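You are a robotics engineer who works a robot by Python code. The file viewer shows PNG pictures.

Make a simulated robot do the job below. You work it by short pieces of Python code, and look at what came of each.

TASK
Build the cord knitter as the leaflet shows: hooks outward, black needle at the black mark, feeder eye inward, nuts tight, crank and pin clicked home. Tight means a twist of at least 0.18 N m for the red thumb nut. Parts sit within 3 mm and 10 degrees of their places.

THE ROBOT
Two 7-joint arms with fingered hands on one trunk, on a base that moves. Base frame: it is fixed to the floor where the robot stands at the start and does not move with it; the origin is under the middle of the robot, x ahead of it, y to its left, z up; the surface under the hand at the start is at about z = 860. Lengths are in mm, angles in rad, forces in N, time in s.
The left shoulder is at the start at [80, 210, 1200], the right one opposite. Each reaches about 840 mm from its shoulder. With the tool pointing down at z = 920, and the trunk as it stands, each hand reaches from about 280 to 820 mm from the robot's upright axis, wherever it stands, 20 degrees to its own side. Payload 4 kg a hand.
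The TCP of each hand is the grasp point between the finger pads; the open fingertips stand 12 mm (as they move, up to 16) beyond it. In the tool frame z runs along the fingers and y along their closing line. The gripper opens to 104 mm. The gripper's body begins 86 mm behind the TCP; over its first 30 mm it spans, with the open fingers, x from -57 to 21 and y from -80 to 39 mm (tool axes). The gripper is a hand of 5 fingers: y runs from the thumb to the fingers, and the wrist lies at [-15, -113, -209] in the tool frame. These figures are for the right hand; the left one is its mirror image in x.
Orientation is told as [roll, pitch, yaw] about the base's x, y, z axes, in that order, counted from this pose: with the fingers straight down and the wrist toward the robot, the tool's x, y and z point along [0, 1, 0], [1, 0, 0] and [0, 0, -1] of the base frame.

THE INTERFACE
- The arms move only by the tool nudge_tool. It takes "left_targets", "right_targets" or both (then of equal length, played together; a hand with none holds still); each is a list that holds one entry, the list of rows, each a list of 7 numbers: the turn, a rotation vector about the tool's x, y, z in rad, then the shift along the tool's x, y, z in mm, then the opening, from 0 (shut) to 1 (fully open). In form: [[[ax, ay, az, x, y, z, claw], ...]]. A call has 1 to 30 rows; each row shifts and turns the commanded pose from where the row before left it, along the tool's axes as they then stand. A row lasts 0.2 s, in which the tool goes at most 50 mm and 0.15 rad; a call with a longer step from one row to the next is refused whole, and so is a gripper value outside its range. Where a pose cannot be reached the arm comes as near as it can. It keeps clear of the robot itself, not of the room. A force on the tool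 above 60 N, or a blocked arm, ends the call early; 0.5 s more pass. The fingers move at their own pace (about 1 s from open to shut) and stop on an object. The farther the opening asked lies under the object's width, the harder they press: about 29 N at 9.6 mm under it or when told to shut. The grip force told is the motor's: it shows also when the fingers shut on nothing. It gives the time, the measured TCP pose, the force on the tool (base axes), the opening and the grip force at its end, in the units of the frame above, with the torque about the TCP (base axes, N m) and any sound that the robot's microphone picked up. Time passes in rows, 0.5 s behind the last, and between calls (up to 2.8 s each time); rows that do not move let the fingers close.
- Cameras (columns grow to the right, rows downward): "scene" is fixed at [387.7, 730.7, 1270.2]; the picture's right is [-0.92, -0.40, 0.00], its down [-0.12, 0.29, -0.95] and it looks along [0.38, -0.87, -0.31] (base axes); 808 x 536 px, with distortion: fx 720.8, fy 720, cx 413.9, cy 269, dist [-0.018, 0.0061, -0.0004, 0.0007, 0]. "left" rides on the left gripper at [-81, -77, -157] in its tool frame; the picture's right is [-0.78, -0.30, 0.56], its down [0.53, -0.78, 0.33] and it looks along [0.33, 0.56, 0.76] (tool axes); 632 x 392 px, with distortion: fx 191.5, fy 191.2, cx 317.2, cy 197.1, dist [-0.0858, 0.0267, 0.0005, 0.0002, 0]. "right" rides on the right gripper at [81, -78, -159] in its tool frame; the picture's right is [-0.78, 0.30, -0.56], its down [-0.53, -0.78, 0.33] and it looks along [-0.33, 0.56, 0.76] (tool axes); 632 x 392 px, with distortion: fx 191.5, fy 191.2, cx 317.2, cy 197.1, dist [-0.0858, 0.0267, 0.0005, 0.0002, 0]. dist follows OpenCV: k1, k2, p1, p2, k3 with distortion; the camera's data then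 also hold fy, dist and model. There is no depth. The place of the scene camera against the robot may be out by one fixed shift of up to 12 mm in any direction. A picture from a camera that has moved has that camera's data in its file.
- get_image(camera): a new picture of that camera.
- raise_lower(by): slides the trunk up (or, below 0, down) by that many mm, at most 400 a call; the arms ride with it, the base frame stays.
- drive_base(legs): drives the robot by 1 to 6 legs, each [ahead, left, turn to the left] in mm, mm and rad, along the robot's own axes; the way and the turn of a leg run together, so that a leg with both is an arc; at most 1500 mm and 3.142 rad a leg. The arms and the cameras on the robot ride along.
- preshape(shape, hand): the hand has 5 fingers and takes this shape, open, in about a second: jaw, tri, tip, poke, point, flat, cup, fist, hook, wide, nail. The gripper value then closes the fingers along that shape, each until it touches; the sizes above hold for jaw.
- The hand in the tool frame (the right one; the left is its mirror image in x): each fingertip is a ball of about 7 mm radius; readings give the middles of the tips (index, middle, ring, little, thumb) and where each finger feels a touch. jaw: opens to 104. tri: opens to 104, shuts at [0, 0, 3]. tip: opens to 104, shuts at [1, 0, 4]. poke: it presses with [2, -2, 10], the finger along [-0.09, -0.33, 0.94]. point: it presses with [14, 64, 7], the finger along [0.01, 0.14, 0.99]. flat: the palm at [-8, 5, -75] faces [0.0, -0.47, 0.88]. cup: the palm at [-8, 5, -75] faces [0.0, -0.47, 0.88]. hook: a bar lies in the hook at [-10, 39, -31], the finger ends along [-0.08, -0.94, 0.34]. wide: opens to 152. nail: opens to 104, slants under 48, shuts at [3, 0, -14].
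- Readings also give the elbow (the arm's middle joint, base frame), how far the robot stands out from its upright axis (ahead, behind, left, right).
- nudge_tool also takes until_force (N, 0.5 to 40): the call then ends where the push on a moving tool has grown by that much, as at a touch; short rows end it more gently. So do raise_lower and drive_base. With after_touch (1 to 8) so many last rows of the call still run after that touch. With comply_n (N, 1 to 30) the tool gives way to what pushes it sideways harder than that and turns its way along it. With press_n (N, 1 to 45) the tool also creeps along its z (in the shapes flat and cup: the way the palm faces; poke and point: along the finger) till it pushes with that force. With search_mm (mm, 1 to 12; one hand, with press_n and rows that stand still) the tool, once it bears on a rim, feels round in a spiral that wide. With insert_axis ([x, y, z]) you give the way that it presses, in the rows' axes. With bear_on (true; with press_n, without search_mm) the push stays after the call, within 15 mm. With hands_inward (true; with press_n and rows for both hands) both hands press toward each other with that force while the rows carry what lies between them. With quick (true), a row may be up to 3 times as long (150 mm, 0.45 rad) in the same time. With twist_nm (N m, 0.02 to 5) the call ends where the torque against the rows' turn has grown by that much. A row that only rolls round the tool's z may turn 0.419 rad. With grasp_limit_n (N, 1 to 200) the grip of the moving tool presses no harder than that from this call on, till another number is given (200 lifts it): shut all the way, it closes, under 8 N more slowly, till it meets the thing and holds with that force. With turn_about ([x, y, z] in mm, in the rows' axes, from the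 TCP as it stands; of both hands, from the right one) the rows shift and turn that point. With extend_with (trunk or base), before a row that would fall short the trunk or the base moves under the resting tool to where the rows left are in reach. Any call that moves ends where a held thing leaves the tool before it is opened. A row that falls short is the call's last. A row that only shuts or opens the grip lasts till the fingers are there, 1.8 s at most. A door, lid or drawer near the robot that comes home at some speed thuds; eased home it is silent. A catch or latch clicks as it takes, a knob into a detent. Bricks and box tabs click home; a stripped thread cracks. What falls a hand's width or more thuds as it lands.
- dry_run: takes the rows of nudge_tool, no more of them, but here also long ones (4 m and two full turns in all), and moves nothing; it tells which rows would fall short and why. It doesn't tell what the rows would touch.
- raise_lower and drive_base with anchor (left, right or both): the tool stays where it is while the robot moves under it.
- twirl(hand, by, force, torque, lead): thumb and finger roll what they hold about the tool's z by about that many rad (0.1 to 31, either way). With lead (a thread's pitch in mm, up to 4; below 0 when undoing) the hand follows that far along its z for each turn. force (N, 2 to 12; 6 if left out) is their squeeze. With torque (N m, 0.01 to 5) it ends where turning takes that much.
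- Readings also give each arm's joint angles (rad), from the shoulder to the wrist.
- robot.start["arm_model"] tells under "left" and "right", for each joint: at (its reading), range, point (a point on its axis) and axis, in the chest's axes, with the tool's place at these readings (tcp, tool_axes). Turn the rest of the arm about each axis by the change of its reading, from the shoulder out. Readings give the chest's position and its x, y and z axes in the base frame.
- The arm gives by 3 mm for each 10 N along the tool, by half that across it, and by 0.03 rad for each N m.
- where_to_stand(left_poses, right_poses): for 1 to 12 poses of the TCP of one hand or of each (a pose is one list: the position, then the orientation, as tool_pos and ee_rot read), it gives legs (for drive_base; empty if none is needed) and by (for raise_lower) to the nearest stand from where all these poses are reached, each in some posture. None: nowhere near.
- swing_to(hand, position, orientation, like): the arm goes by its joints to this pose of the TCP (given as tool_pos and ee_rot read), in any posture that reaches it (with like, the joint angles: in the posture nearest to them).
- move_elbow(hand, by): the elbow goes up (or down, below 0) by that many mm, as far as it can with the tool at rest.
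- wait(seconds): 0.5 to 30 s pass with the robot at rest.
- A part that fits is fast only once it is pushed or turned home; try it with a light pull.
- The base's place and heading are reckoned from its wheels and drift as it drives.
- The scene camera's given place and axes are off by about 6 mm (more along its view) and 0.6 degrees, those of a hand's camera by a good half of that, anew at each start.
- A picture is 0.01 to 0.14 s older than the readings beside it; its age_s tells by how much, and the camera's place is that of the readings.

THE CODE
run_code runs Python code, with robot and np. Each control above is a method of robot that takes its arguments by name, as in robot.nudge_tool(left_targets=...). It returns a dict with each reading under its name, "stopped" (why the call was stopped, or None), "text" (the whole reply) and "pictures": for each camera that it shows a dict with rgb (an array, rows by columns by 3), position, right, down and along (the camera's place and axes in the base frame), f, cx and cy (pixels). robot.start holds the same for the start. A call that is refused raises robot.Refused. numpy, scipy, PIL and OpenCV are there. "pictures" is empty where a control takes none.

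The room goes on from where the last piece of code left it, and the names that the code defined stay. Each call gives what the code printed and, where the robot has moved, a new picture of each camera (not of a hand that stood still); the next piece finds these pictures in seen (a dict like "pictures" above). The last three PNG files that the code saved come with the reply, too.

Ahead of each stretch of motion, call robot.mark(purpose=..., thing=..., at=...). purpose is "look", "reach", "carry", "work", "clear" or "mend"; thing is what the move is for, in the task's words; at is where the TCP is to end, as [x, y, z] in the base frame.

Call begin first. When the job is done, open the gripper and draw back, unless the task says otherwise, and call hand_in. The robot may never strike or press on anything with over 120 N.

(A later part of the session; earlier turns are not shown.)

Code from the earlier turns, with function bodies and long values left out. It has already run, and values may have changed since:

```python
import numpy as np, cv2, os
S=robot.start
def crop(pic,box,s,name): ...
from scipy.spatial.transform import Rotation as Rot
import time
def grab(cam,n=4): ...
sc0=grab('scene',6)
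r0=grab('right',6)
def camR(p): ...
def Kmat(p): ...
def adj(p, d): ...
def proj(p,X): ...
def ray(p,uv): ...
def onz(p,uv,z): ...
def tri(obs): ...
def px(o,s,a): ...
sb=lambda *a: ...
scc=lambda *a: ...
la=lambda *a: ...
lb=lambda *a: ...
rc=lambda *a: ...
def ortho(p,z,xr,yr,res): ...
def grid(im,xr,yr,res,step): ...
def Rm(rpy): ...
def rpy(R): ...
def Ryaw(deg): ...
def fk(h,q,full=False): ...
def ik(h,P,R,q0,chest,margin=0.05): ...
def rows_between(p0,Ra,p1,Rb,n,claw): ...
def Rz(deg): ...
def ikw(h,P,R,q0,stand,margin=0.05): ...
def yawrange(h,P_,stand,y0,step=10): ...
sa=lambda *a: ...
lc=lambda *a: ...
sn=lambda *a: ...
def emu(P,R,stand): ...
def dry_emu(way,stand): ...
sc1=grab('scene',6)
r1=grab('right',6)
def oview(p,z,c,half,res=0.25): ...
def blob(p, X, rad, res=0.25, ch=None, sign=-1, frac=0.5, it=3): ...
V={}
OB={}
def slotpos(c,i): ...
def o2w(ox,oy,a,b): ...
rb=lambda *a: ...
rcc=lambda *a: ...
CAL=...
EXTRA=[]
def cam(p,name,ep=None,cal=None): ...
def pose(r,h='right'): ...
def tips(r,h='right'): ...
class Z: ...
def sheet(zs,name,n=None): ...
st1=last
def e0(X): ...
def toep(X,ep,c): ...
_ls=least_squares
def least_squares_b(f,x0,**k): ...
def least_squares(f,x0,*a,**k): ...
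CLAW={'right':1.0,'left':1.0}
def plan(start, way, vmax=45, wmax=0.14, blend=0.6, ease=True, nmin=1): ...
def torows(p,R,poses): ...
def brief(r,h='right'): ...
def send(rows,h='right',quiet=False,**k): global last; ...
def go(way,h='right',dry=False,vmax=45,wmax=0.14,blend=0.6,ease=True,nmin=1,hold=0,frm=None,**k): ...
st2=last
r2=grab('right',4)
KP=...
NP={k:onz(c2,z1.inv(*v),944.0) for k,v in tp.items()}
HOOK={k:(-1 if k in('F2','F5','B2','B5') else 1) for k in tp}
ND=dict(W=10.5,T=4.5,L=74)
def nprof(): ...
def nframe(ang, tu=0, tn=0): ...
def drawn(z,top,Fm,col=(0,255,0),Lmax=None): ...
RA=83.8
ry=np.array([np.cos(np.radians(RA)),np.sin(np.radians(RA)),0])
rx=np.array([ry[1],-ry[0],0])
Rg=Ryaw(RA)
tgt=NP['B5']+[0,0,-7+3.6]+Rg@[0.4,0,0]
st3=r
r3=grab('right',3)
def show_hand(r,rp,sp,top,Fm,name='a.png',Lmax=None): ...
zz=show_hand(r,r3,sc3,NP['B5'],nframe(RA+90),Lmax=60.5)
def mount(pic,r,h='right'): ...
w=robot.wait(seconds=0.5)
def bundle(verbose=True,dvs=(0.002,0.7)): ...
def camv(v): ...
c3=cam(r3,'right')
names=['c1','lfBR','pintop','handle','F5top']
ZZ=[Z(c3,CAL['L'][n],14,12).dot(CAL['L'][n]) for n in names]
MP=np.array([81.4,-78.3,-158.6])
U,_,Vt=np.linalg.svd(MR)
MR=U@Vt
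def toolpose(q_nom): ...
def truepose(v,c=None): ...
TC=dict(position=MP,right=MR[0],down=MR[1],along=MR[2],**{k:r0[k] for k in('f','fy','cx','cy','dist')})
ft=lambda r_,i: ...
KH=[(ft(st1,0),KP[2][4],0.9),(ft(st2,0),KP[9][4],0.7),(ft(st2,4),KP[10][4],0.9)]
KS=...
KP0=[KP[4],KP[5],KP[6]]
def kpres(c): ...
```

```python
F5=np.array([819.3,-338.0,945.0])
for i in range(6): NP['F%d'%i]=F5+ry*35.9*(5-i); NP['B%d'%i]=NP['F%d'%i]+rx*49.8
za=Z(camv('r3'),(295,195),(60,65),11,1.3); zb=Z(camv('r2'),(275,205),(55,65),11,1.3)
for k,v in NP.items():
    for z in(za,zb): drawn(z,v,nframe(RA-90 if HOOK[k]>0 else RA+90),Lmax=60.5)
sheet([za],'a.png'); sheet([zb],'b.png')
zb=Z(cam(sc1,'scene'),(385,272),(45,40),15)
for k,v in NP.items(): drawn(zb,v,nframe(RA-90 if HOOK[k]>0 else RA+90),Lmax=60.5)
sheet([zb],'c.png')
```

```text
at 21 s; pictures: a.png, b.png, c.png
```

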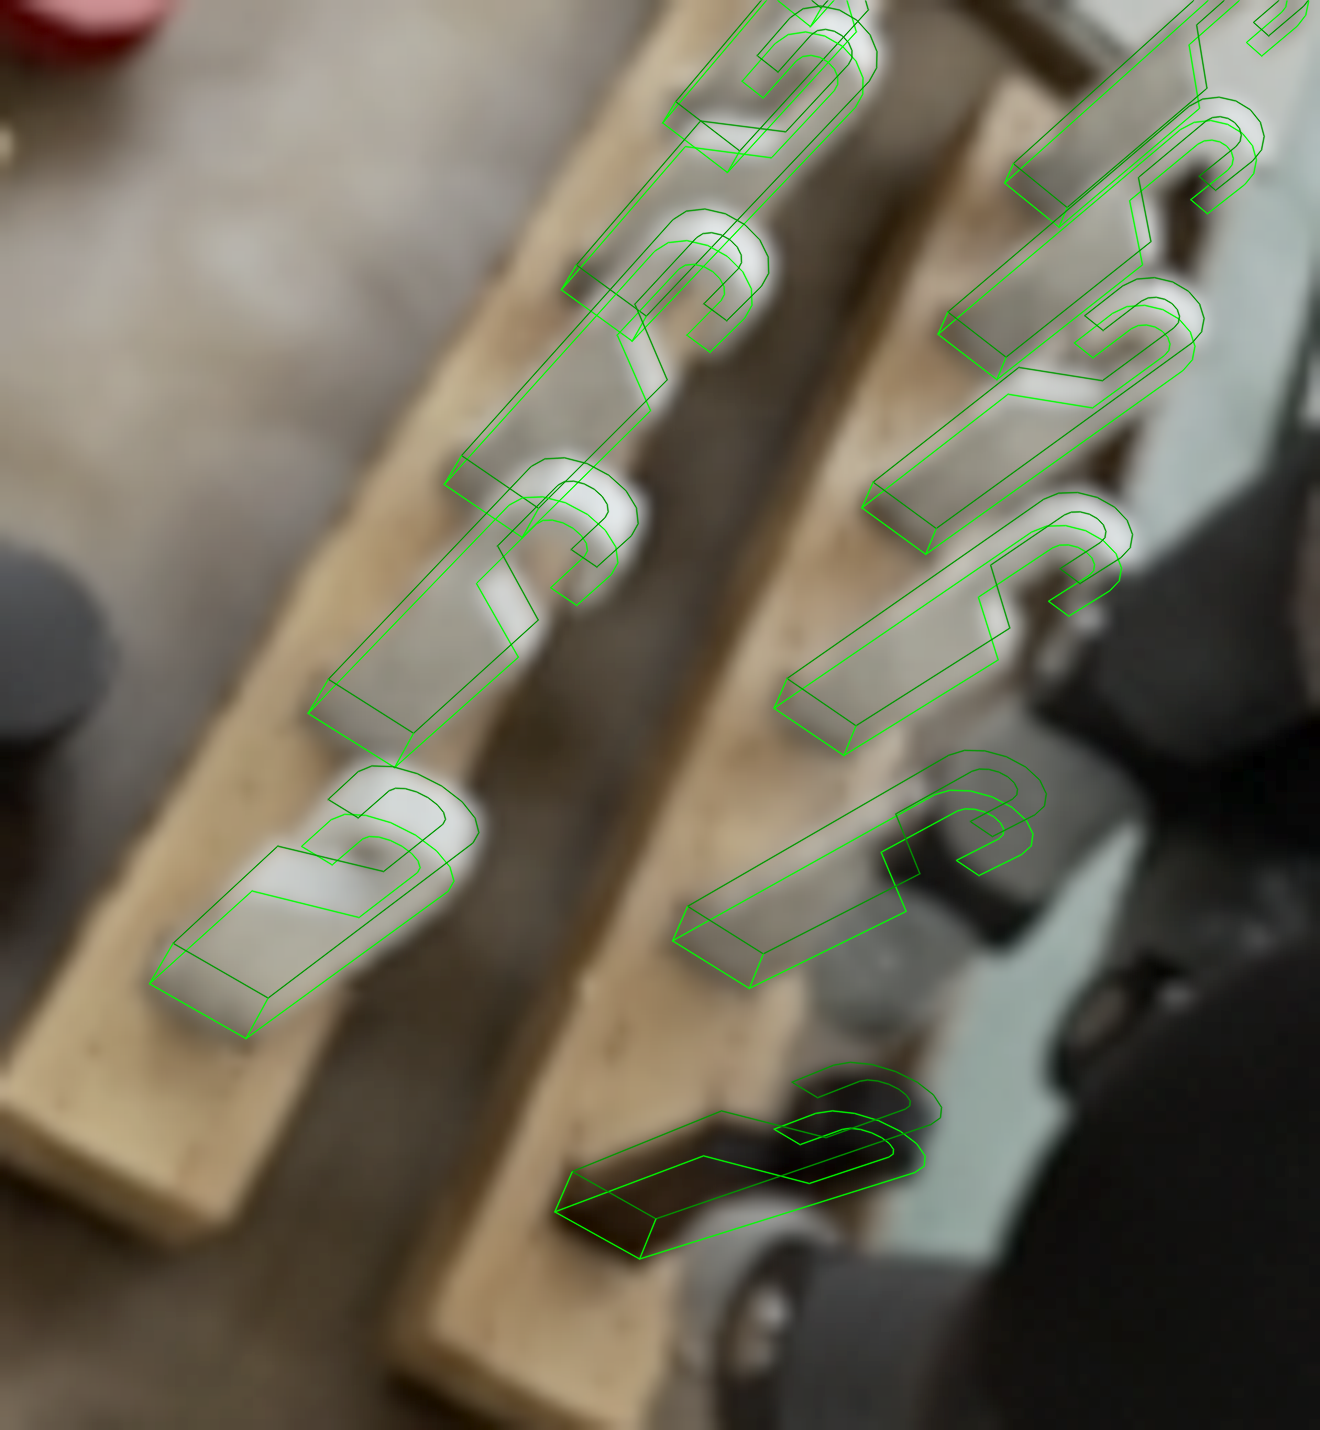

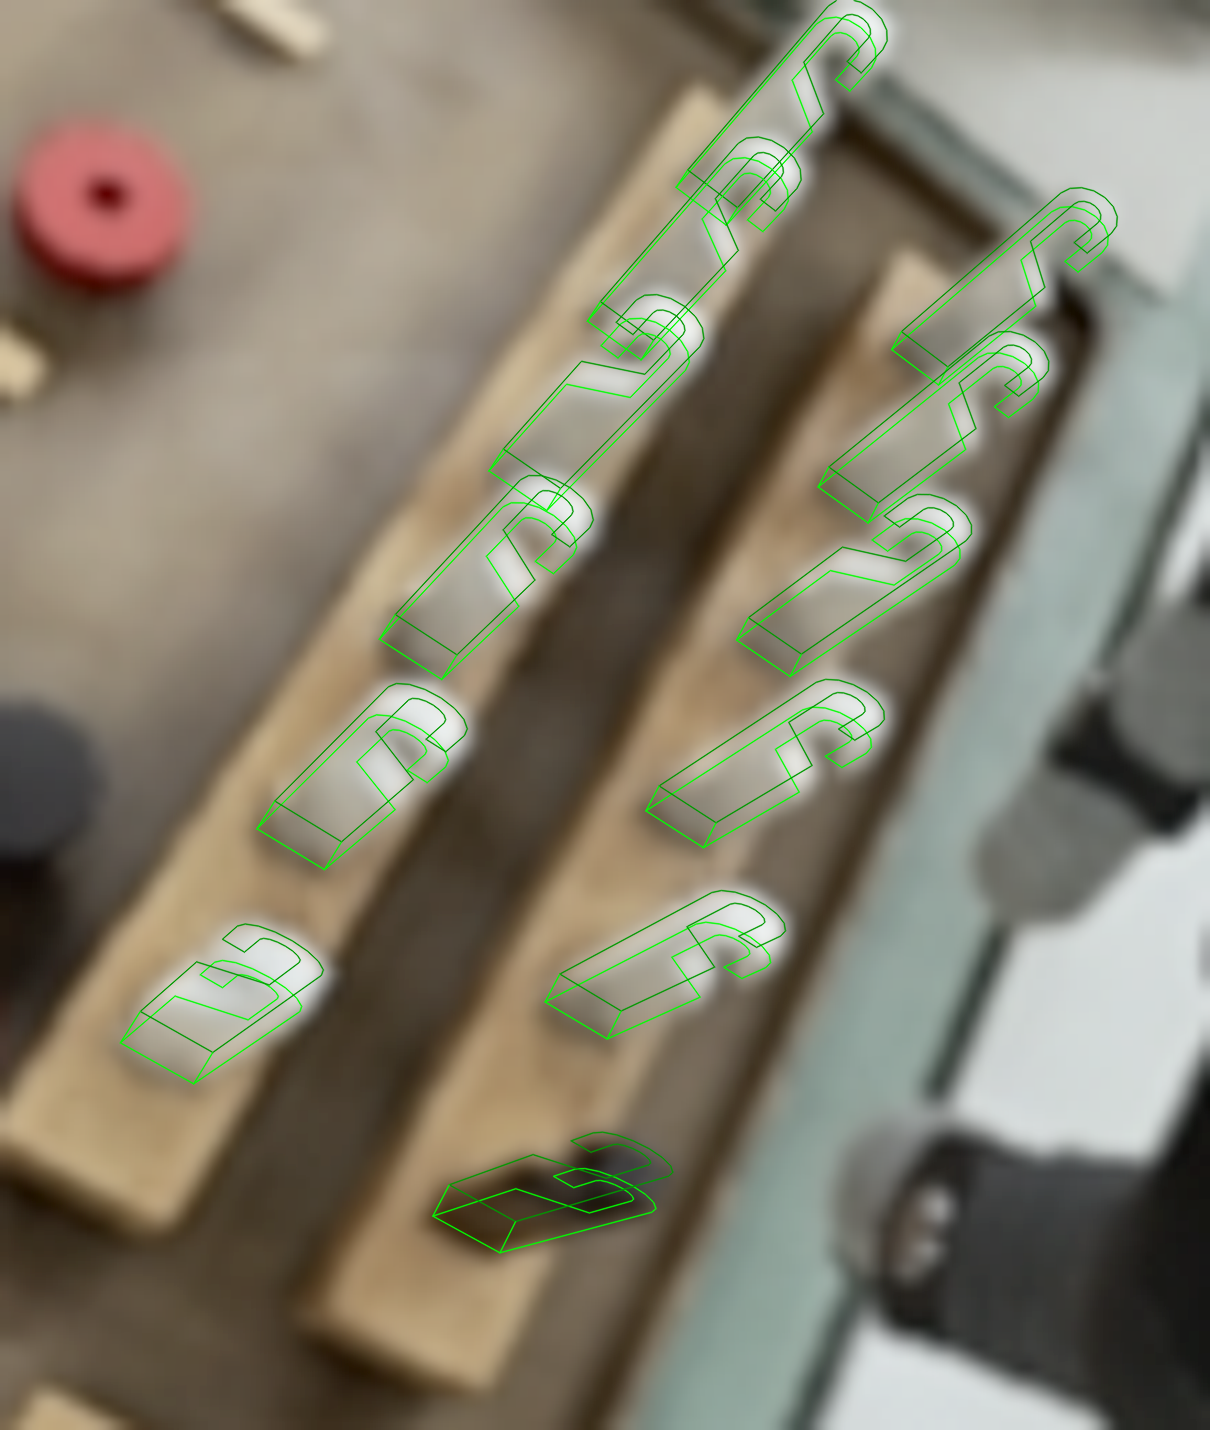

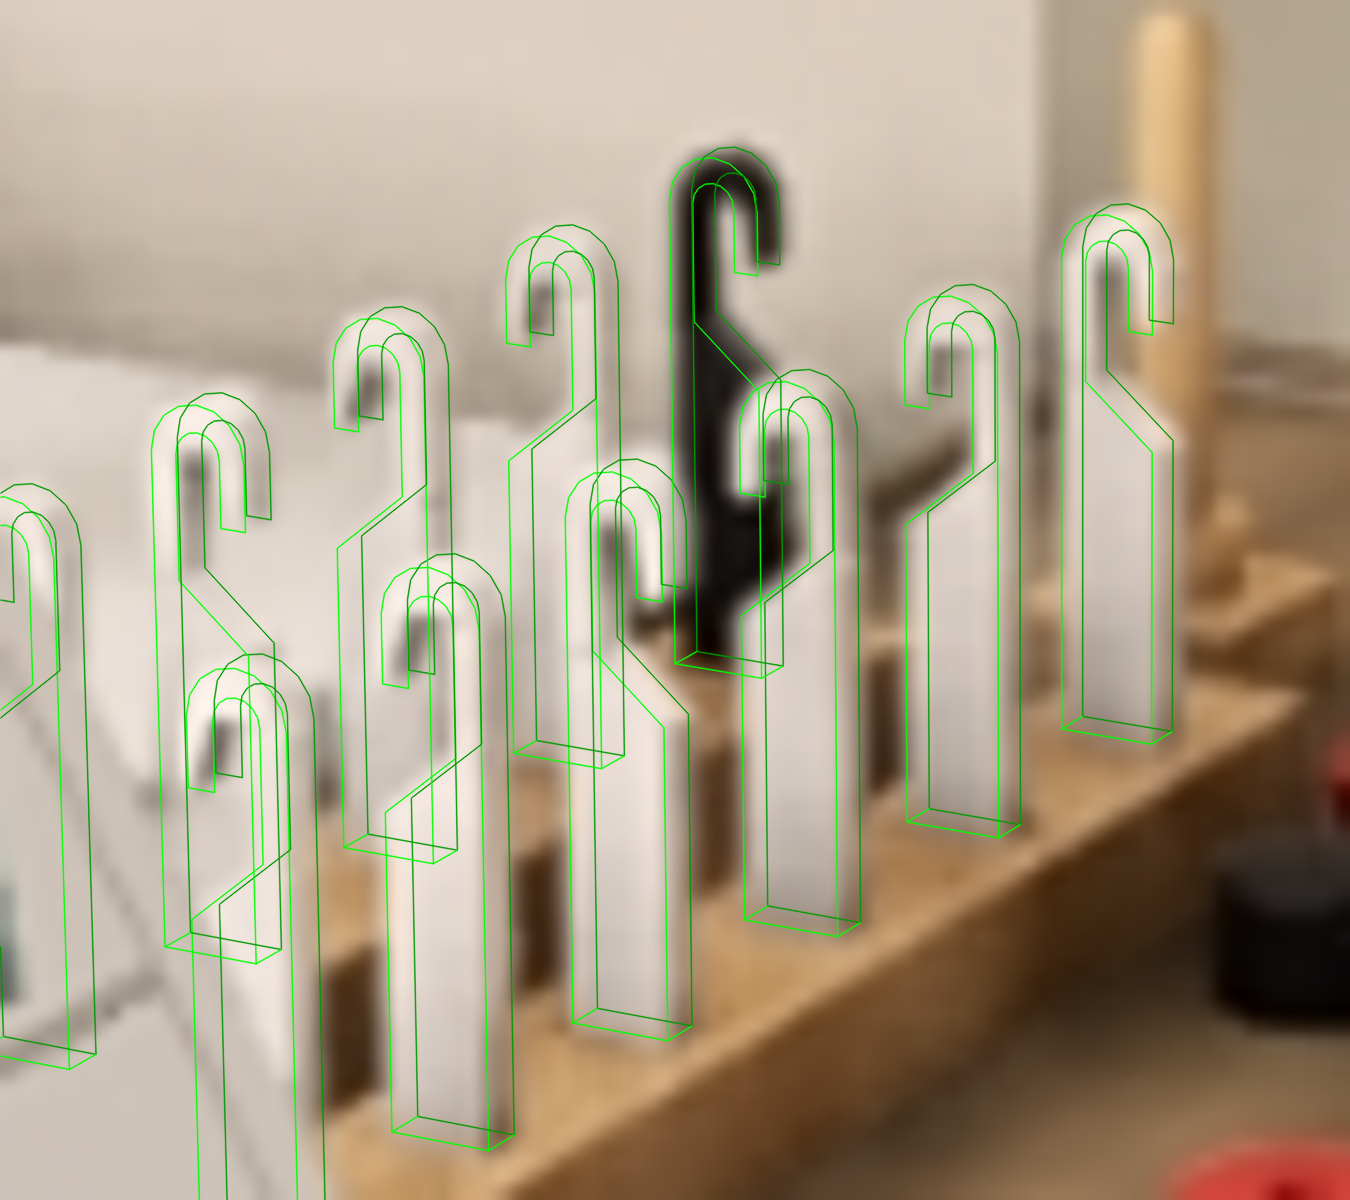

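```python
def here(n=1):
    global HP
    HP=grab('right',n); return toolpose(HP)
def rep(tgt,Rt):
    p,R=here(2); e=p-tgt; print('at',p,'err',e,'tool err',R.T@e,'rot err',np.degrees(Rot.from_matrix(R@Rt.T).as_rotvec())); return p,R
tgt=np.array([868.6,-343.8,941.8])
p,R=truepose('r3')
r=go([(tgt,Rg,0.13)],frm=(p,R),nmin=2)
cur=rep(tgt,Rg)
```

```text
t 21.9 stop None pos [ 870.  -342.9  943.4] rpy [-0.23  0.17 83.42] F [-1.0, -0.6, -0.2] M [-0.04, 0.04, 0.02] w 14.5 g 0.0 elbow [580.8, -405.4, 1088.4] q [1.634, 1.239, -0.791, 0.689, 1.407, -1.77, -1.559] tips [0.9, 13.8, 3.8] [0.5, -13.4, 2.6] {"right joints allow a turn about the tool's z of": [2.967, -0.524]}
at [ 868.74 -341.96  943.72] err [0.14 1.84 1.92] tool err [ 0.06  1.84 -1.93] rot err [-0.15 -0.26 -0.37]
at 22 s; pictures: scene, right
```

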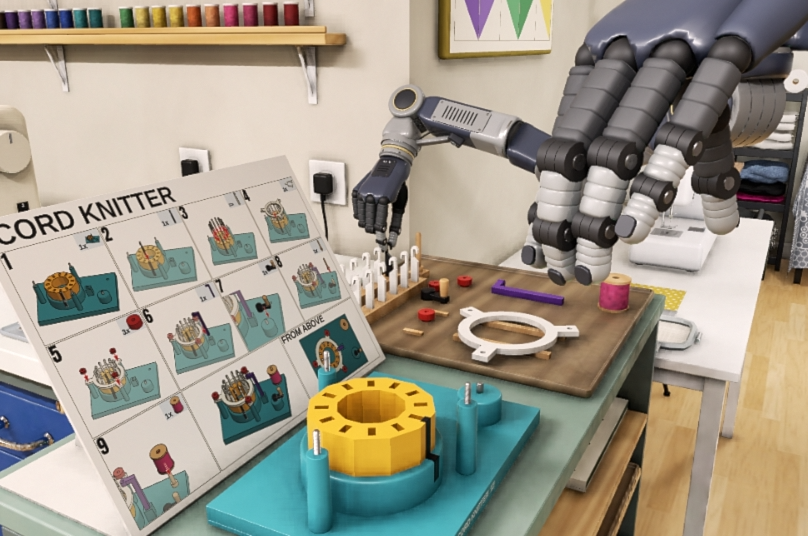

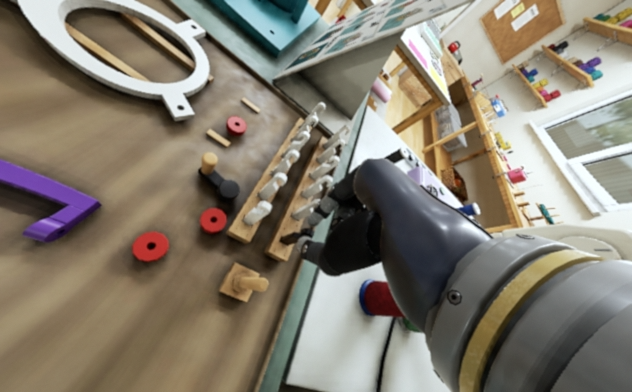

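```python
def pnp(pic,obs,pri=(0.002,0.7),name='right'):
    base=cam(pic,name)
    X=np.array([o[0] for o in obs]); uv=np.array([o[1] for o in obs]); sg=np.array([o[2] for o in obs])[:,None]
    f=lambda d:np.r_[((proj(adj(base,d),X)-uv)/sg).ravel(),d/([pri[0]]*3+[pri[1]]*3)]
    s=_ls(f,np.zeros(6),x_scale='jac',loss='soft_l1'); res=proj(adj(base,s.x),X)-uv
    return s.x,res
def inview(q,X,m=8):
    uv=proj(q,X)[0]; c=(X-q['position'])@camR(q).T
    return c[2]>0 and np.hypot(c[0],c[1])<2.5*c[2] and m<uv[0]<q['rgb'].shape[1]-m and m<uv[1]<q['rgb'].shape[0]-m
TRAY=['ringA','ringB','ringC','nut1','nut2','nut3']
def locate(pic,lms=None,slots=(),verbose=True):
    q=cam(pic,'right'); obs=[]; nm=[]
    for n in (TRAY if lms is None else lms):
        X=CAL['L'][n]
        if inview(q,X): obs.append((X,blob(q,X,7.5,ch=0 if n.startswith('nut') else None,it=5),0.15)); nm.append(n)
    for i in slots:
        X=slotpos(CAL['cyl'],i)
        if inview(q,X): obs.append((X,blob(q,X,8.5,it=5),0.15)); nm.append(i)
    d,res=pnp(pic,obs)
    if verbose: print('pnp',np.degrees(d[:3]),camR(pic).T@d[3:],'res',{n:float(np.hypot(*e).round(2)) for n,e in zip(nm,res)})
    return adj(q,d),toolpose(adj(pic,d)),dict(zip(nm,obs))
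q,cur,_=locate(HP); print(cur[0],cur[0]-tgt,np.degrees(rpy(cur[1])))
sc4=grab('scene',3)
TI=np.array([0.3,13.6,3.9]); TT=np.array([0.1,-14,2.9])
def show2(q,cur,sp,top,Fm,name='a.png',Lmax=None,ti=None,tt=None,at=25,half=36,sc=11):
    c=top+Fm[:,2]*at
    a=Z(q,c,half,sc,1.3); b=Z(cam(sp,'scene'),c,half,sc)
    for z in(a,b):
        drawn(z,top,Fm,Lmax=Lmax)
        if ti is not None: z.ball(cur[0]+cur[1]@ti,6.3,(255,0,0)).ball(cur[0]+cur[1]@tt,7.3,(255,0,0))
    sheet([a,b],name); return a,b
zz=show2(q,cur,sc4,NP['B5'],nframe(RA+90),Lmax=60.5,ti=TI,tt=TT)
```

```text
pnp [-0.01  0.02 -0.06] [ 0.5  -0.32 -0.4 ] res {'ringA': 0.03, 'ringC': 0.07, 'nut1': 0.01, 'nut2': 0.03, 'nut3': 0.03}
[ 869.33 -342.28  943.37] [0.73 1.52 1.57] [-0.32  0.14 83.46]
at 22 s; pictures: a.png
```

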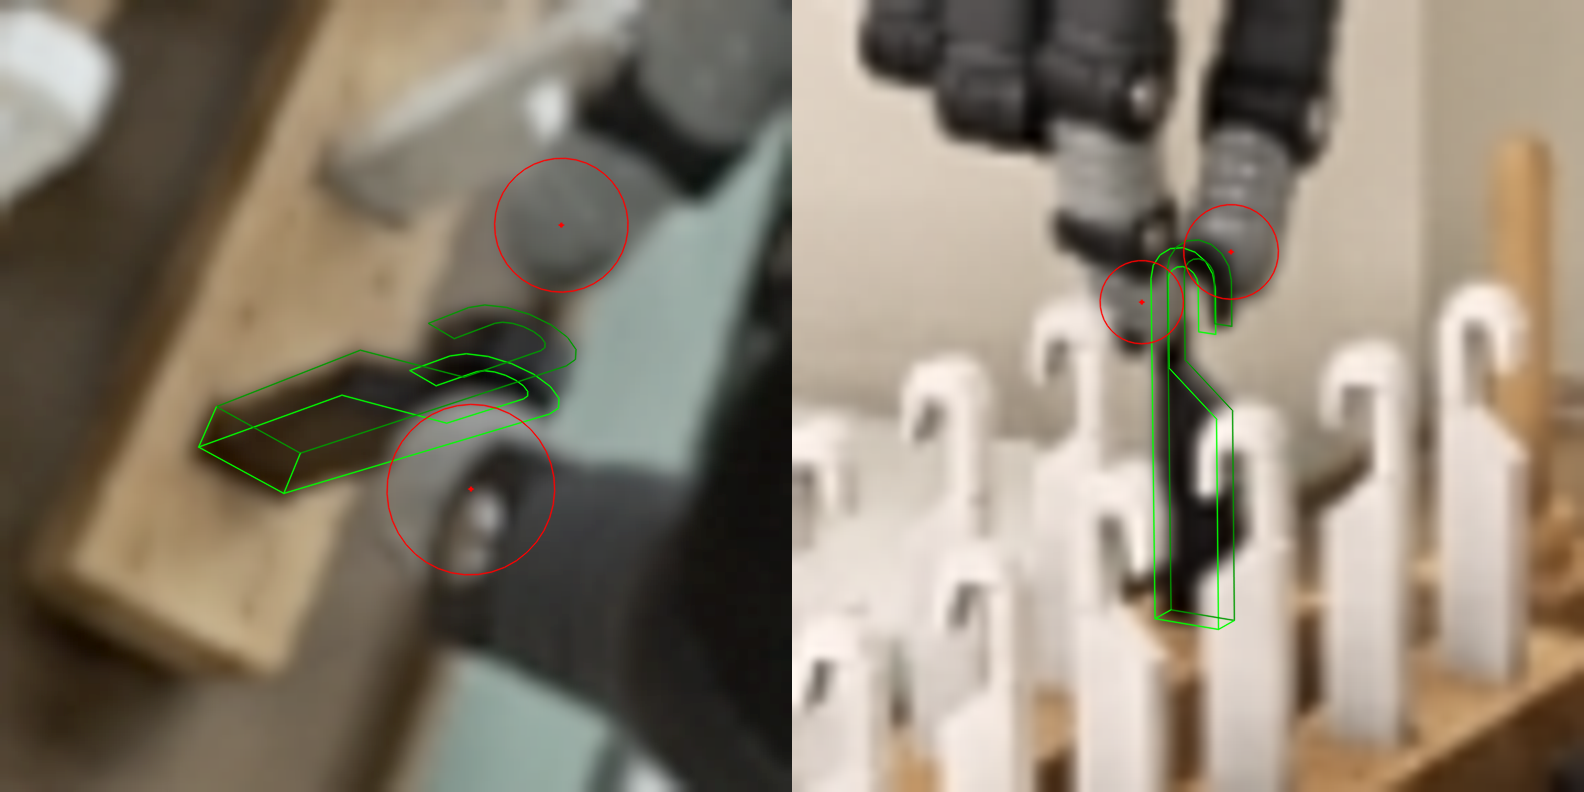

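```python
TRK=[]
def step(cur,d,Rt=None,claw=None,n=1):
    p,R=cur; Rt=R if Rt is None else Rt; rows=rows_between(p,R,p+np.array(d,float),Rt,n,CLAW['right'] if claw is None else claw)
    return [[float(v) for v in r_] for r_ in rows]
d=0.55*(tgt-cur[0])
rows=step(cur,d)+[[0,0,0,0,0,0,0.13],[0,0,0,0,0,0,0.0]]
r=send(rows,grasp_limit_n=10); print(r['text'][r['text'].find('right_tool'):])
prev=cur; here(3); q,cur,_=locate(HP); print('moved',cur[0]-prev[0],'cmd',d,cur[0]-tgt,np.degrees(rpy(cur[1])))
sc4=grab('scene',3)
zz=show2(q,cur,sc4,NP['B5'],nframe(RA+90),Lmax=60.5,ti=ft(r,0),tt=ft(r,4))
```

```text
t 23.5 stop None pos [ 869.  -343.   941.6] rpy [-0.23  0.17 83.42] F [-0.1, 0.0, -0.3] M [0.01, -0.01, 0.0] w 1.7 g 9.6 elbow [576.8, -405.5, 1091.3] q [1.635, 1.237, -0.791, 0.689, 1.405, -1.77, -1.56] tips [0.7, 5.3, 3.5] [-0.3, -8.5, 2.2] {'left_mean force': [-0.05, 0.24, -0.09], 'right_mean force': [0.0, -0.2, 0.13], 'right_touch': [[1.5, 2.0, 0.9], None, None, None, [-0.1, -4.6, 1.1]], "right joints allow a turn about the tool's z of": [2.967, -0.524]}
right_tool_pos: [869.0, -343.0, 941.6]
right_ee_rot: [-0.004, 0.003, 1.456]
right_contact_force: [-0.1, 0.0, -0.3]
right_mean force: [0.0, -0.2, 0.13]
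right_moment: [0.01, -0.01, 0.0]
right_gripper_width: 1.7
right_grasp_force: 9.6
right_shape: tip
right_fingertips: [[0.7, 5.3, 3.5], [-8.3, -4.1, -52.0], [-24.7, -7.4, -60.1], [-35.6, -7.1, -65.1], [-0.3, -8.5, 2.2]]
right_touch: [[1.5, 2.0, 0.9], -, -, -, [-0.1, -4.6, 1.1]]
right_joint angles: [1.635, 1.237, -0.791, 0.689, 1.405, -1.77, -1.56]
right_elbow: [576.8, -405.5, 1091.3]
right joints allow a turn about the tool's z of: [2.967, -0.524]
trunk travel left (down, up): [-575.0, 265.0]
robot x, y, heading: [157.5, -155.4, 0.933]
stands out: [658.0, 270.0, 369.0, 807.0]
chest position: [162.9, -152.3, 1198.6]
chest axes: [[0.5971, 0.8022, -0.0022], [-0.8022, 0.5971, 0.0016], [0.0026, 0.0008, 1.0]]
pnp [ 0.06 -0.03  0.02] [-1.09  1.06  0.23] res {'ringA': 0.03, 'ringC': 0.12, 'nut1': 0.05, 'nut2': 0.02, 'nut3': 0.05}
moved [-0.26 -0.74 -1.52] cmd [-0.4  -0.83 -0.86] [0.48 0.78 0.05] [-0.28  0.13 83.43]
at 23 s; pictures: scene, right, a.png
```

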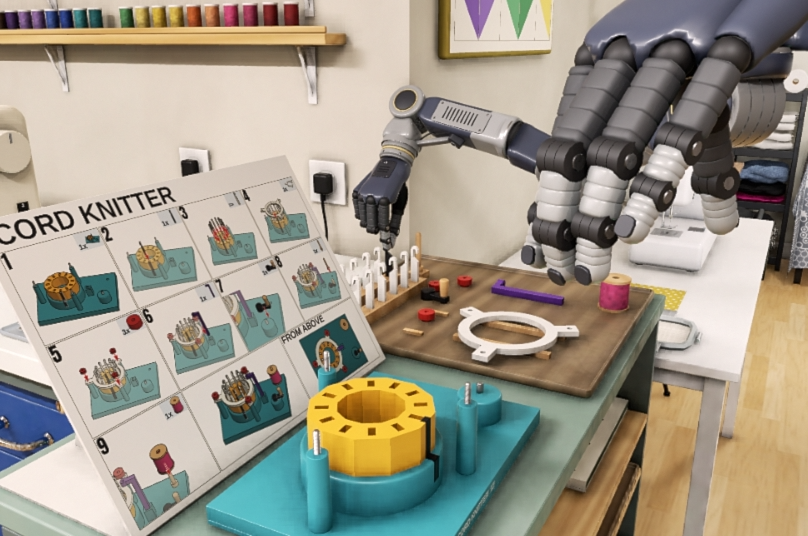

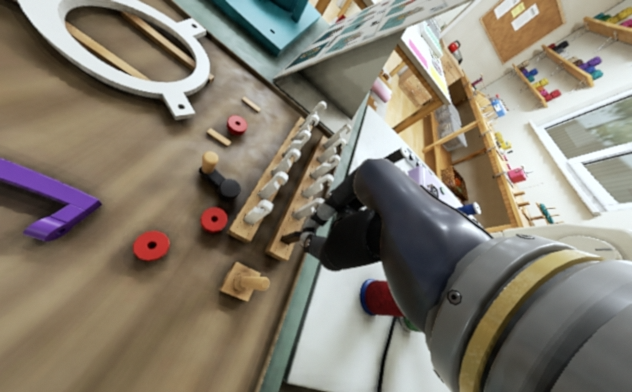

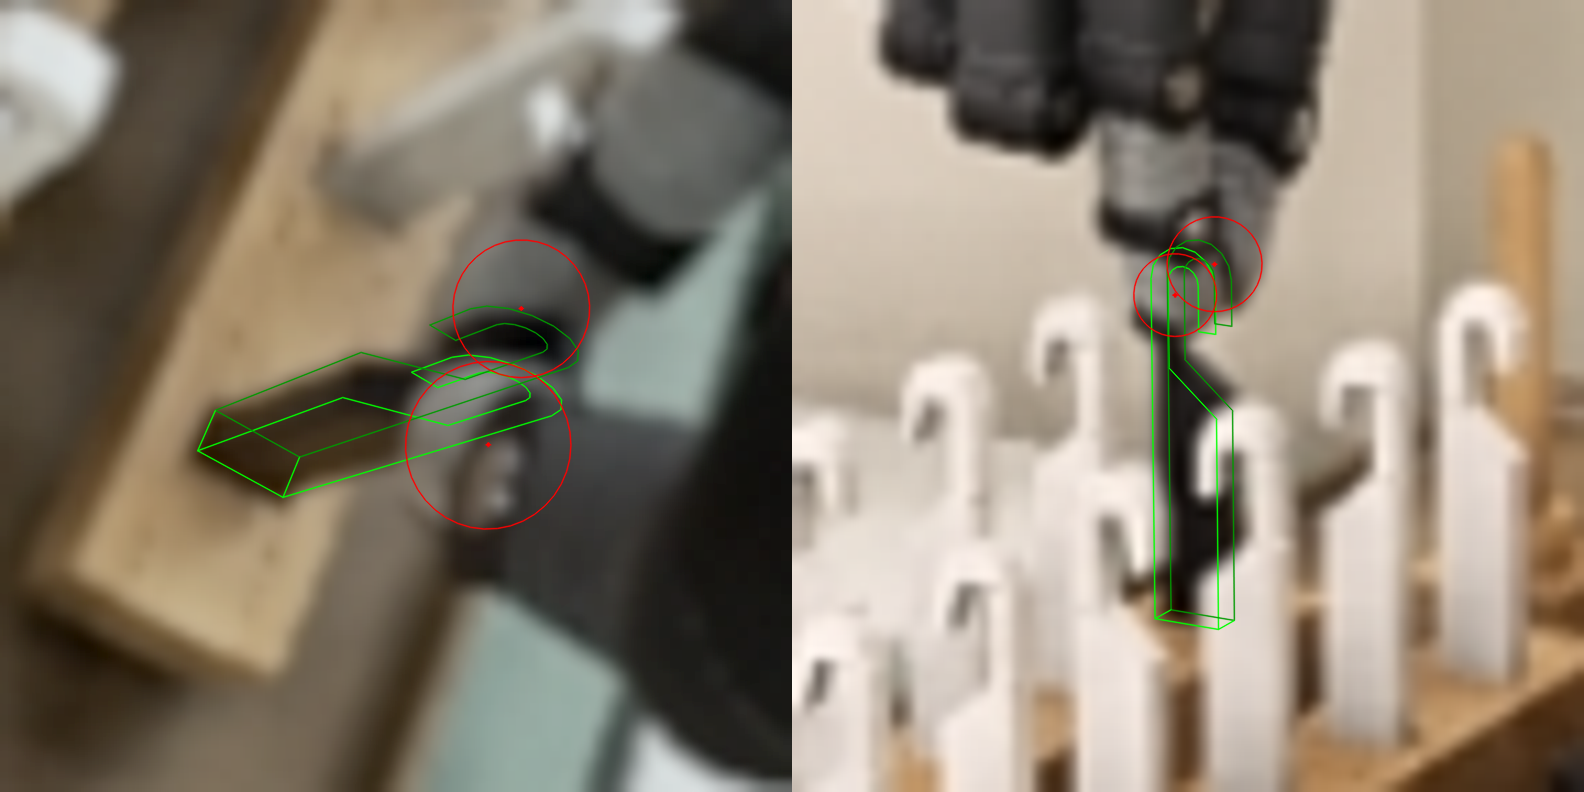

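```python
g0=cur; top_in=cur[1].T@(NP['B5']-cur[0]); print('top in hand',top_in)
robot.mark(purpose='carry',thing='black needle',at=[607,199,1000])
p,R=cur
poses=[(p+[0,0,dz],R,0.0) for dz in(6,16,30,52,76,88)]
r=send(torows(p,R,poses)); print(r.get('right_touch'))
prev=cur; here(3); q,cur,_=locate(HP); print('moved',cur[0]-prev[0],np.degrees(rpy(cur[1])))
sc4=grab('scene',3); ND['L']=76
zz=show2(q,cur,sc4,cur[0]+cur[1]@top_in,cur[1]@g0[1].T@nframe(RA+90),at=40,half=33,sc=12)
```

```text
top in hand [ 0.21 -0.39 -3.15]
t 25.1 stop None pos [ 870.4 -343.6 1030.8] rpy [-0.34  0.17 83.42] F [-0.6, -0.4, 0.5] M [-0.03, -0.01, -0.01] w 0.6 g 10.2 elbow [593.6, -409.1, 1127.4] q [1.618, 1.384, -0.714, 0.695, 1.435, -1.901, -1.452] tips [2.0, 4.8, 4.9] [-0.7, -9.5, 2.6] {'right_touch': [[1.4, 2.4, 1.0], None, None, None, [-0.1, -3.6, 0.4]], "right joints allow a turn about the tool's z of": [3.665, -0.349]}
[[1.4, 2.4, 1.0], None, None, None, [-0.1, -3.6, 0.4]]
pnp [ 0.03 -0.   -0.05] [-0.08  0.59  0.14] res {'ringA': 0.21, 'ringB': 0.2, 'ringC': 0.12, 'nut1': 0.08, 'nut2': 0.04, 'nut3': 0.11}
moved [ 0.09 -0.2  89.29] [-0.29  0.16 83.46]
at 25 s; pictures: scene, right, a.png
```

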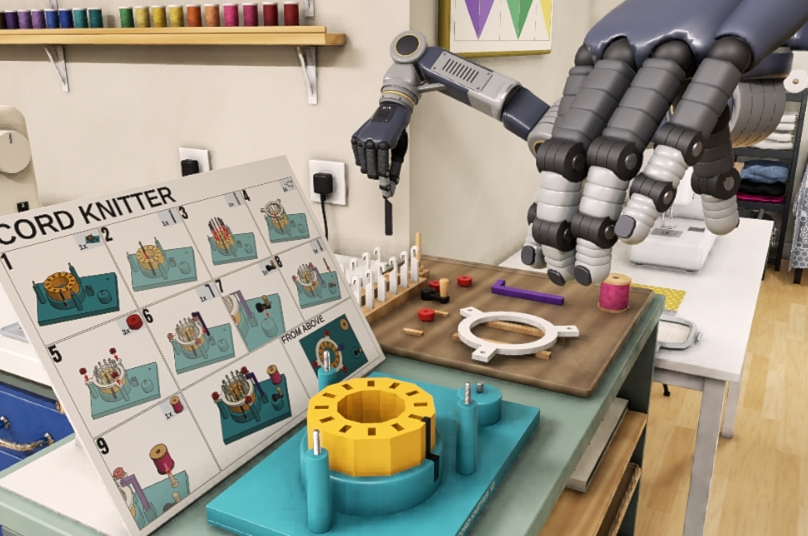

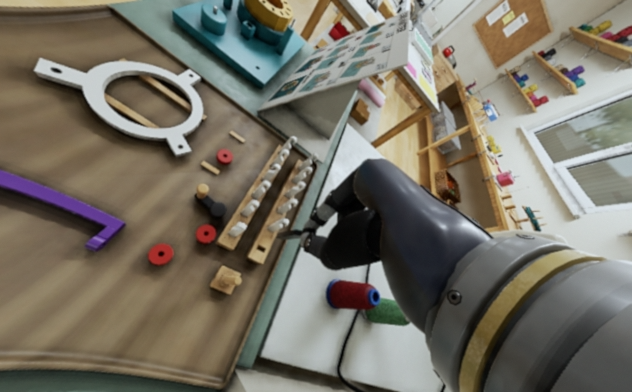

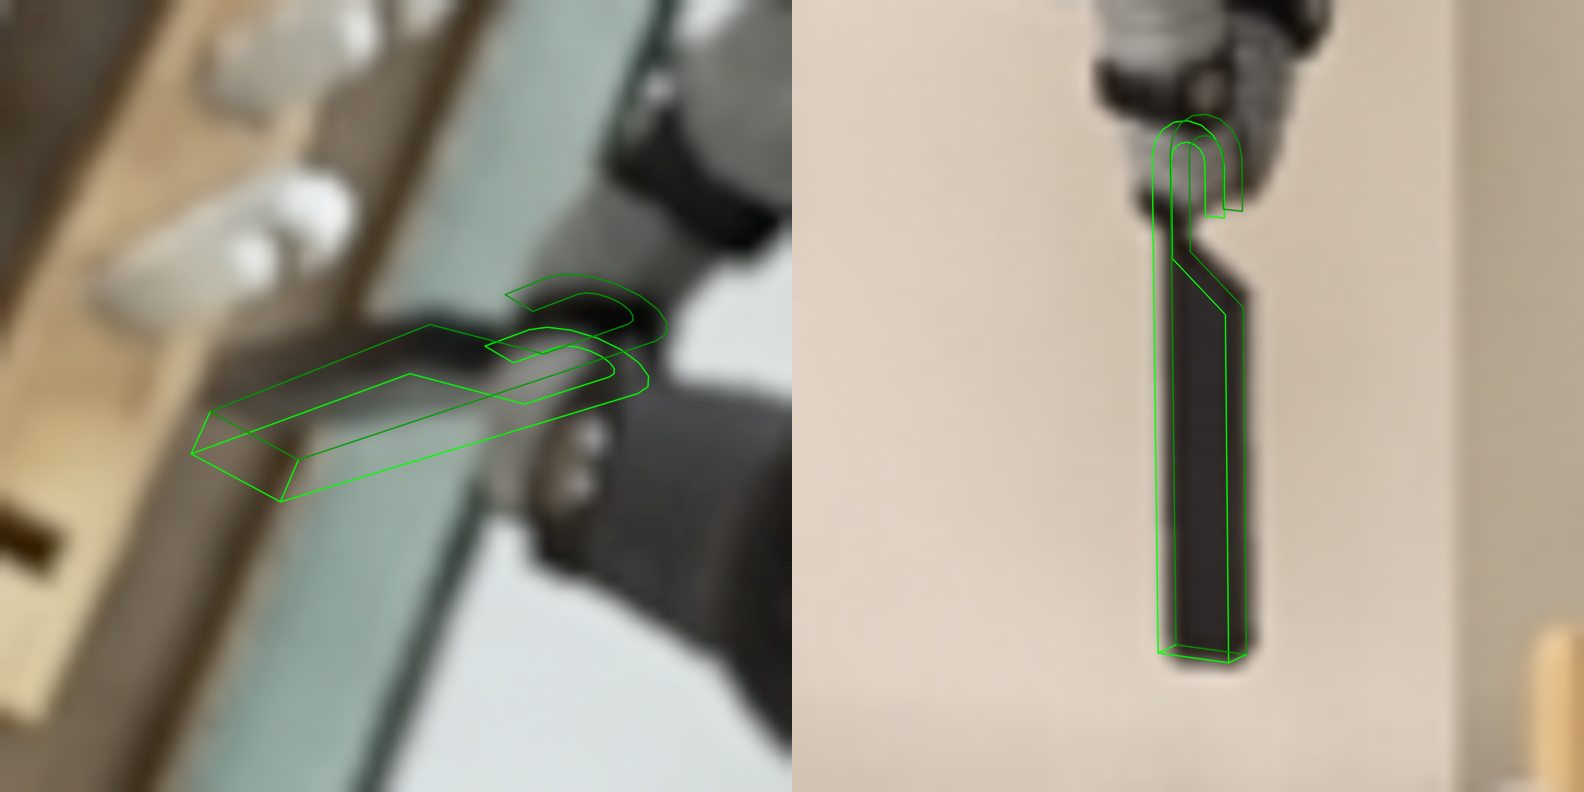

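```python
from scipy.spatial import ConvexHull
from scipy.optimize import minimize
from scipy.ndimage import map_coordinates, gaussian_filter
def nverts(ch=0.8):
    W,T,L=ND['W']/2,ND['T']/2,ND['L']; v=[]
    for s in(1,-1):
        v+=[(-W,s*T,19.5),(-W+3,s*T,19.5),(W,s*T,26.5),(W,s*T,L-ch),(-W,s*T,L-ch),(W-ch,s*(T-ch),L),(-W+ch,s*(T-ch),L)]
    return np.array(v)
def npose(x,cur,sgn):
    # x: eye position in the tool frame (3), rotvec in tool frame (deg); sgn=+1: hook toward tool +x
    F0=np.array([[sgn,0,0],[0,-sgn,0],[0,0,1.]]).T
    Fm=cur[1]@Rot.from_rotvec(np.radians(x[3:6])).as_matrix()@F0
    return cur[0]+cur[1]@x[:3]-6.5*Fm[:,2],Fm
def silh(q,top,Fm,wmin=24,step=0.7):
    Vv=nverts(); uv=proj(q,top+Vv@Fm.T); hv=ConvexHull(uv).vertices; P=[];N=[];Wd=[]
    for a,b in zip(hv,np.roll(hv,-1)):
        e=uv[b]-uv[a]; l=np.linalg.norm(e)
        if l<1e-3: continue
        n=max(int(l/step),1); t=(np.arange(n)+0.5)/n; w=Vv[a,2]+t*(Vv[b,2]-Vv[a,2]); k=w>wmin
        P.append((uv[a]+t[:,None]*e)[k]); N.append(np.tile([e[1]/l,-e[0]/l],(k.sum(),1))); Wd.append(np.full(k.sum(),l/n))
    return np.vstack(P),np.vstack(N),np.concatenate(Wd)
class Edge:
    def __init__(s,q,c,half=70):
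        s.q=q; c=proj(q,c)[0]; s.o=np.maximum(np.round(c-half).astype(int),0); im=q['rgb'][s.o[1]:s.o[1]+2*half,s.o[0]:s.o[0]+2*half].astype('f4')
        s.k=4; im=cv2.resize(im,None,fx=4,fy=4,interpolation=cv2.INTER_CUBIC); im=cv2.GaussianBlur(im,(0,0),1.2)
        s.gx=cv2.Sobel(im,cv2.CV_32F,1,0)/8*4; s.gy=cv2.Sobel(im,cv2.CV_32F,0,1)/8*4
    def g(s,P,N):
        u=((P-s.o+0.5)*s.k-0.5).T[::-1]
        gx=np.stack([map_coordinates(s.gx[...,i],u,order=1) for i in range(3)],1); gy=np.stack([map_coordinates(s.gy[...,i],u,order=1) for i in range(3)],1)
        return np.linalg.norm(gx*N[:,:1]+gy*N[:,1:],axis=1)
NX0=np.array([0.3,-1.2,3.0,0,0,0]); NSD=np.array([0.8,0.8,0.9,12,8,4])
def fitneedle(qs,cur,sgn,x0=None,coarse=12,sd=None,wmins=(34,27,27),verbose=True):
    x0=NX0.copy() if x0 is None else x0.copy(); sd=NSD if sd is None else sd
    top,Fm=npose(x0,cur,sgn); Es=[Edge(q,top+45*Fm[:,2]) for q in qs]
    def sc(x,det=False):
        top,Fm=npose(x,cur,sgn); o=[]
        for E,wm in zip(Es,wmins):
            P,N,w=silh(E.q,top,Fm,wm); o.append((np.sqrt(E.g(P,N)+1)*w).sum()/w.sum())
        return o if det else -40*sum(o)+0.5*(((x-x0)/sd)**2).sum()*4
    c=[]
    for a in np.arange(-coarse,coarse+0.1,0.8):
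        for b in np.arange(-coarse*0.7,coarse*0.7+0.1,0.8):
            x=x0.copy(); x[3]+=a; x[4]+=b; c.append((sc(x),x))
    c.sort(key=lambda t:t[0]); best=None
    for f0,x in c[:2]:
        s=minimize(sc,x,method='Nelder-Mead',options=dict(initial_simplex=np.vstack([x,x+np.diag([.5,.5,.5,.5,.5,2])]),xatol=0.02,fatol=0.02,maxfev=500))
        if best is None or s.fun<best.fun: best=s
    x=best.x; top,Fm=npose(x,cur,sgn); foot=top+ND['L']*Fm[:,2]
    if verbose: print('x',x,'scores',np.round(sc(x,True),2),'foot',foot,'foot in tool',cur[1].T@(foot-cur[0]),'dir',Fm[:,2]*57.3,'hook %.1f'%np.degrees(np.arctan2(Fm[1,0],Fm[0,0])))
    return x
def drawsil(z,top,Fm,col=(0,255,0)):
    uv=proj(z.p,top+nverts()@Fm.T); hv=ConvexHull(uv).vertices
    cv2.polylines(z.im,[(z.t(uv[hv])*16).round().astype(np.int32)],True,col,1,cv2.LINE_AA,4); return z
t0=time.time(); qs=[q,cam(sc4,'scene')]; x=fitneedle(qs,cur,1); print(time.time()-t0)
top,Fm=npose(x,cur,1)
sheet([drawsil(Z(k,top+45*Fm[:,2],30,12,1.4),top,Fm) for k in qs],'a.png')
```

```text
x [ 0.8  -0.92  2.8  -4.86  3.19 -2.67] scores [ 6.03 12.23] foot [ 865.29 -338.08  959.16] foot in tool [ 4.8   4.87 71.95] dir [ -2.46   4.93 -57.03] hook 176.3
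5.649712324142456
at 25 s; pictures: a.png
```

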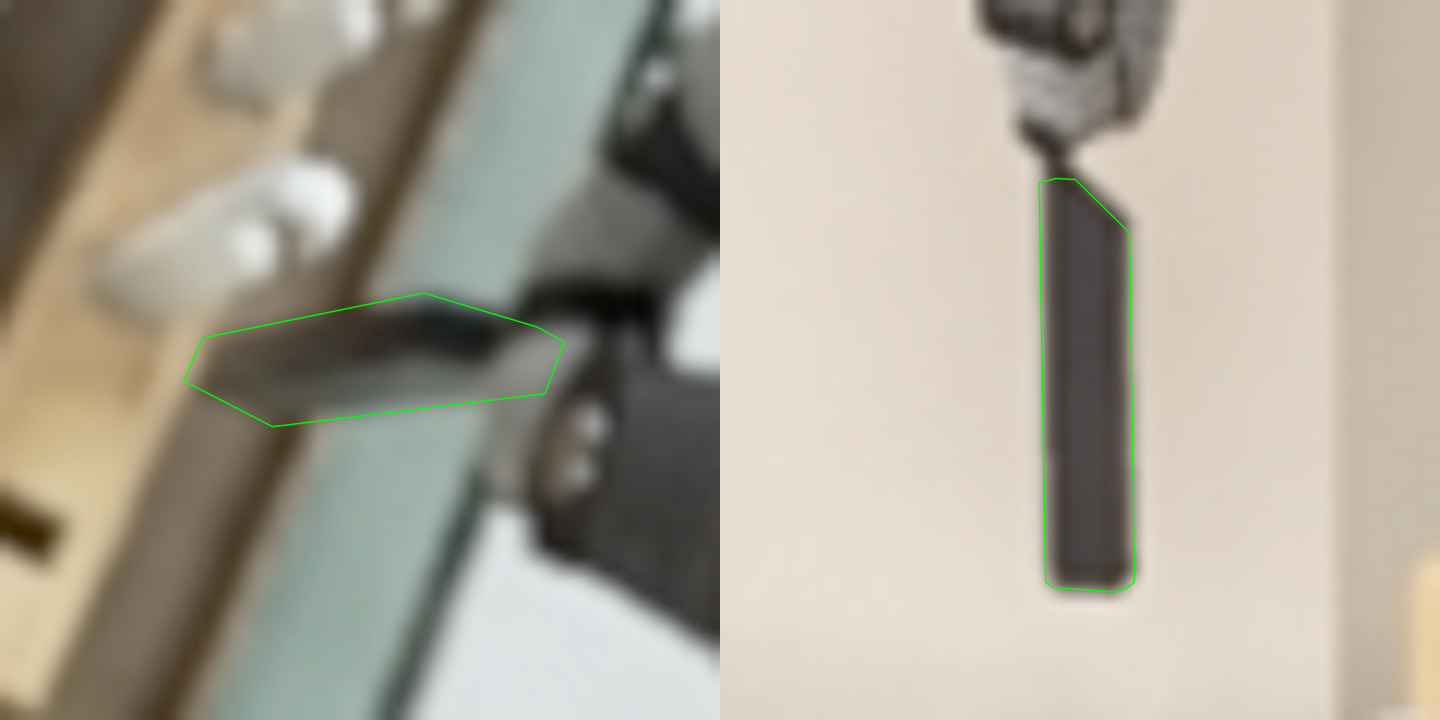

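```python
ND.update(W=11.0,T=5.0,L=77)
def handfor(x,sgn,i,h,dxy=(0,0)):
    top,Fm=npose(x,(np.zeros(3),np.eye(3)),sgn); foot=top+ND['L']*Fm[:,2]
    R=nframe(CAL['cyl'][3]-30*i)@Fm.T
    return slotpos(CAL['cyl'],i)+[dxy[0],dxy[1],h]-R@foot,R
pt,Rt=handfor(x,1,0,10); print(pt,np.degrees(rpy(Rt)))
robot.mark(purpose='carry',thing='black needle',at=(pt-[0,0,35]).tolist())
way=[(pt+[25,-50,22],Rt,0),(pt+[0,0,14],Rt,0),(pt,Rt,0)]
if 'every row' in go(way,dry=True,frm=cur):
    r=go(way,frm=cur); print(r.get('right_touch'))
    here(3); p_,R_=toolpose(HP); print(p_-pt,np.degrees(Rot.from_matrix(R_@Rt.T).as_rotvec()))
    sc4=grab('scene',3); q=cam(HP,'right')
    z=Z(q,CAL['cyl'][:3],(75,75),8,1.2)
    for i in range(12): z.dot(slotpos(CAL['cyl'],i))
    top,Fm=npose(x,(p_,R_),1); drawsil(z,top,Fm); sheet([z],'a.png')
```

```text
[ 607.59  200.49 1035.4 ] [-3.31  4.78 82.37]
15 rows: every row is in reach
t 28.5 stop None pos [ 603.6  200.6 1034.3] rpy [-2.98  4.58 82.39] F [0.2, 0.5, 0.0] M [0.0, 0.01, 0.01] w 1.2 g 10.5 elbow [654.8, -152.1, 1104.3] q [0.642, 1.272, -1.047, 1.611, 1.051, -1.546, 0.229] tips [1.3, 3.9, 3.7] [1.0, -8.6, 3.3] {'right_touch': [[1.3, 2.5, 0.0], None, None, None, [1.4, -3.6, 0.8]], "right joints allow a turn about the tool's z of": [2.618, -1.745]}
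[[1.3, 2.5, 0.0], None, None, None, [1.4, -3.6, 0.8]]
[-4.5  -0.47 -0.96] [ 0.18  0.29 -0.14]
at 28 s; pictures: scene, right, a.png
```

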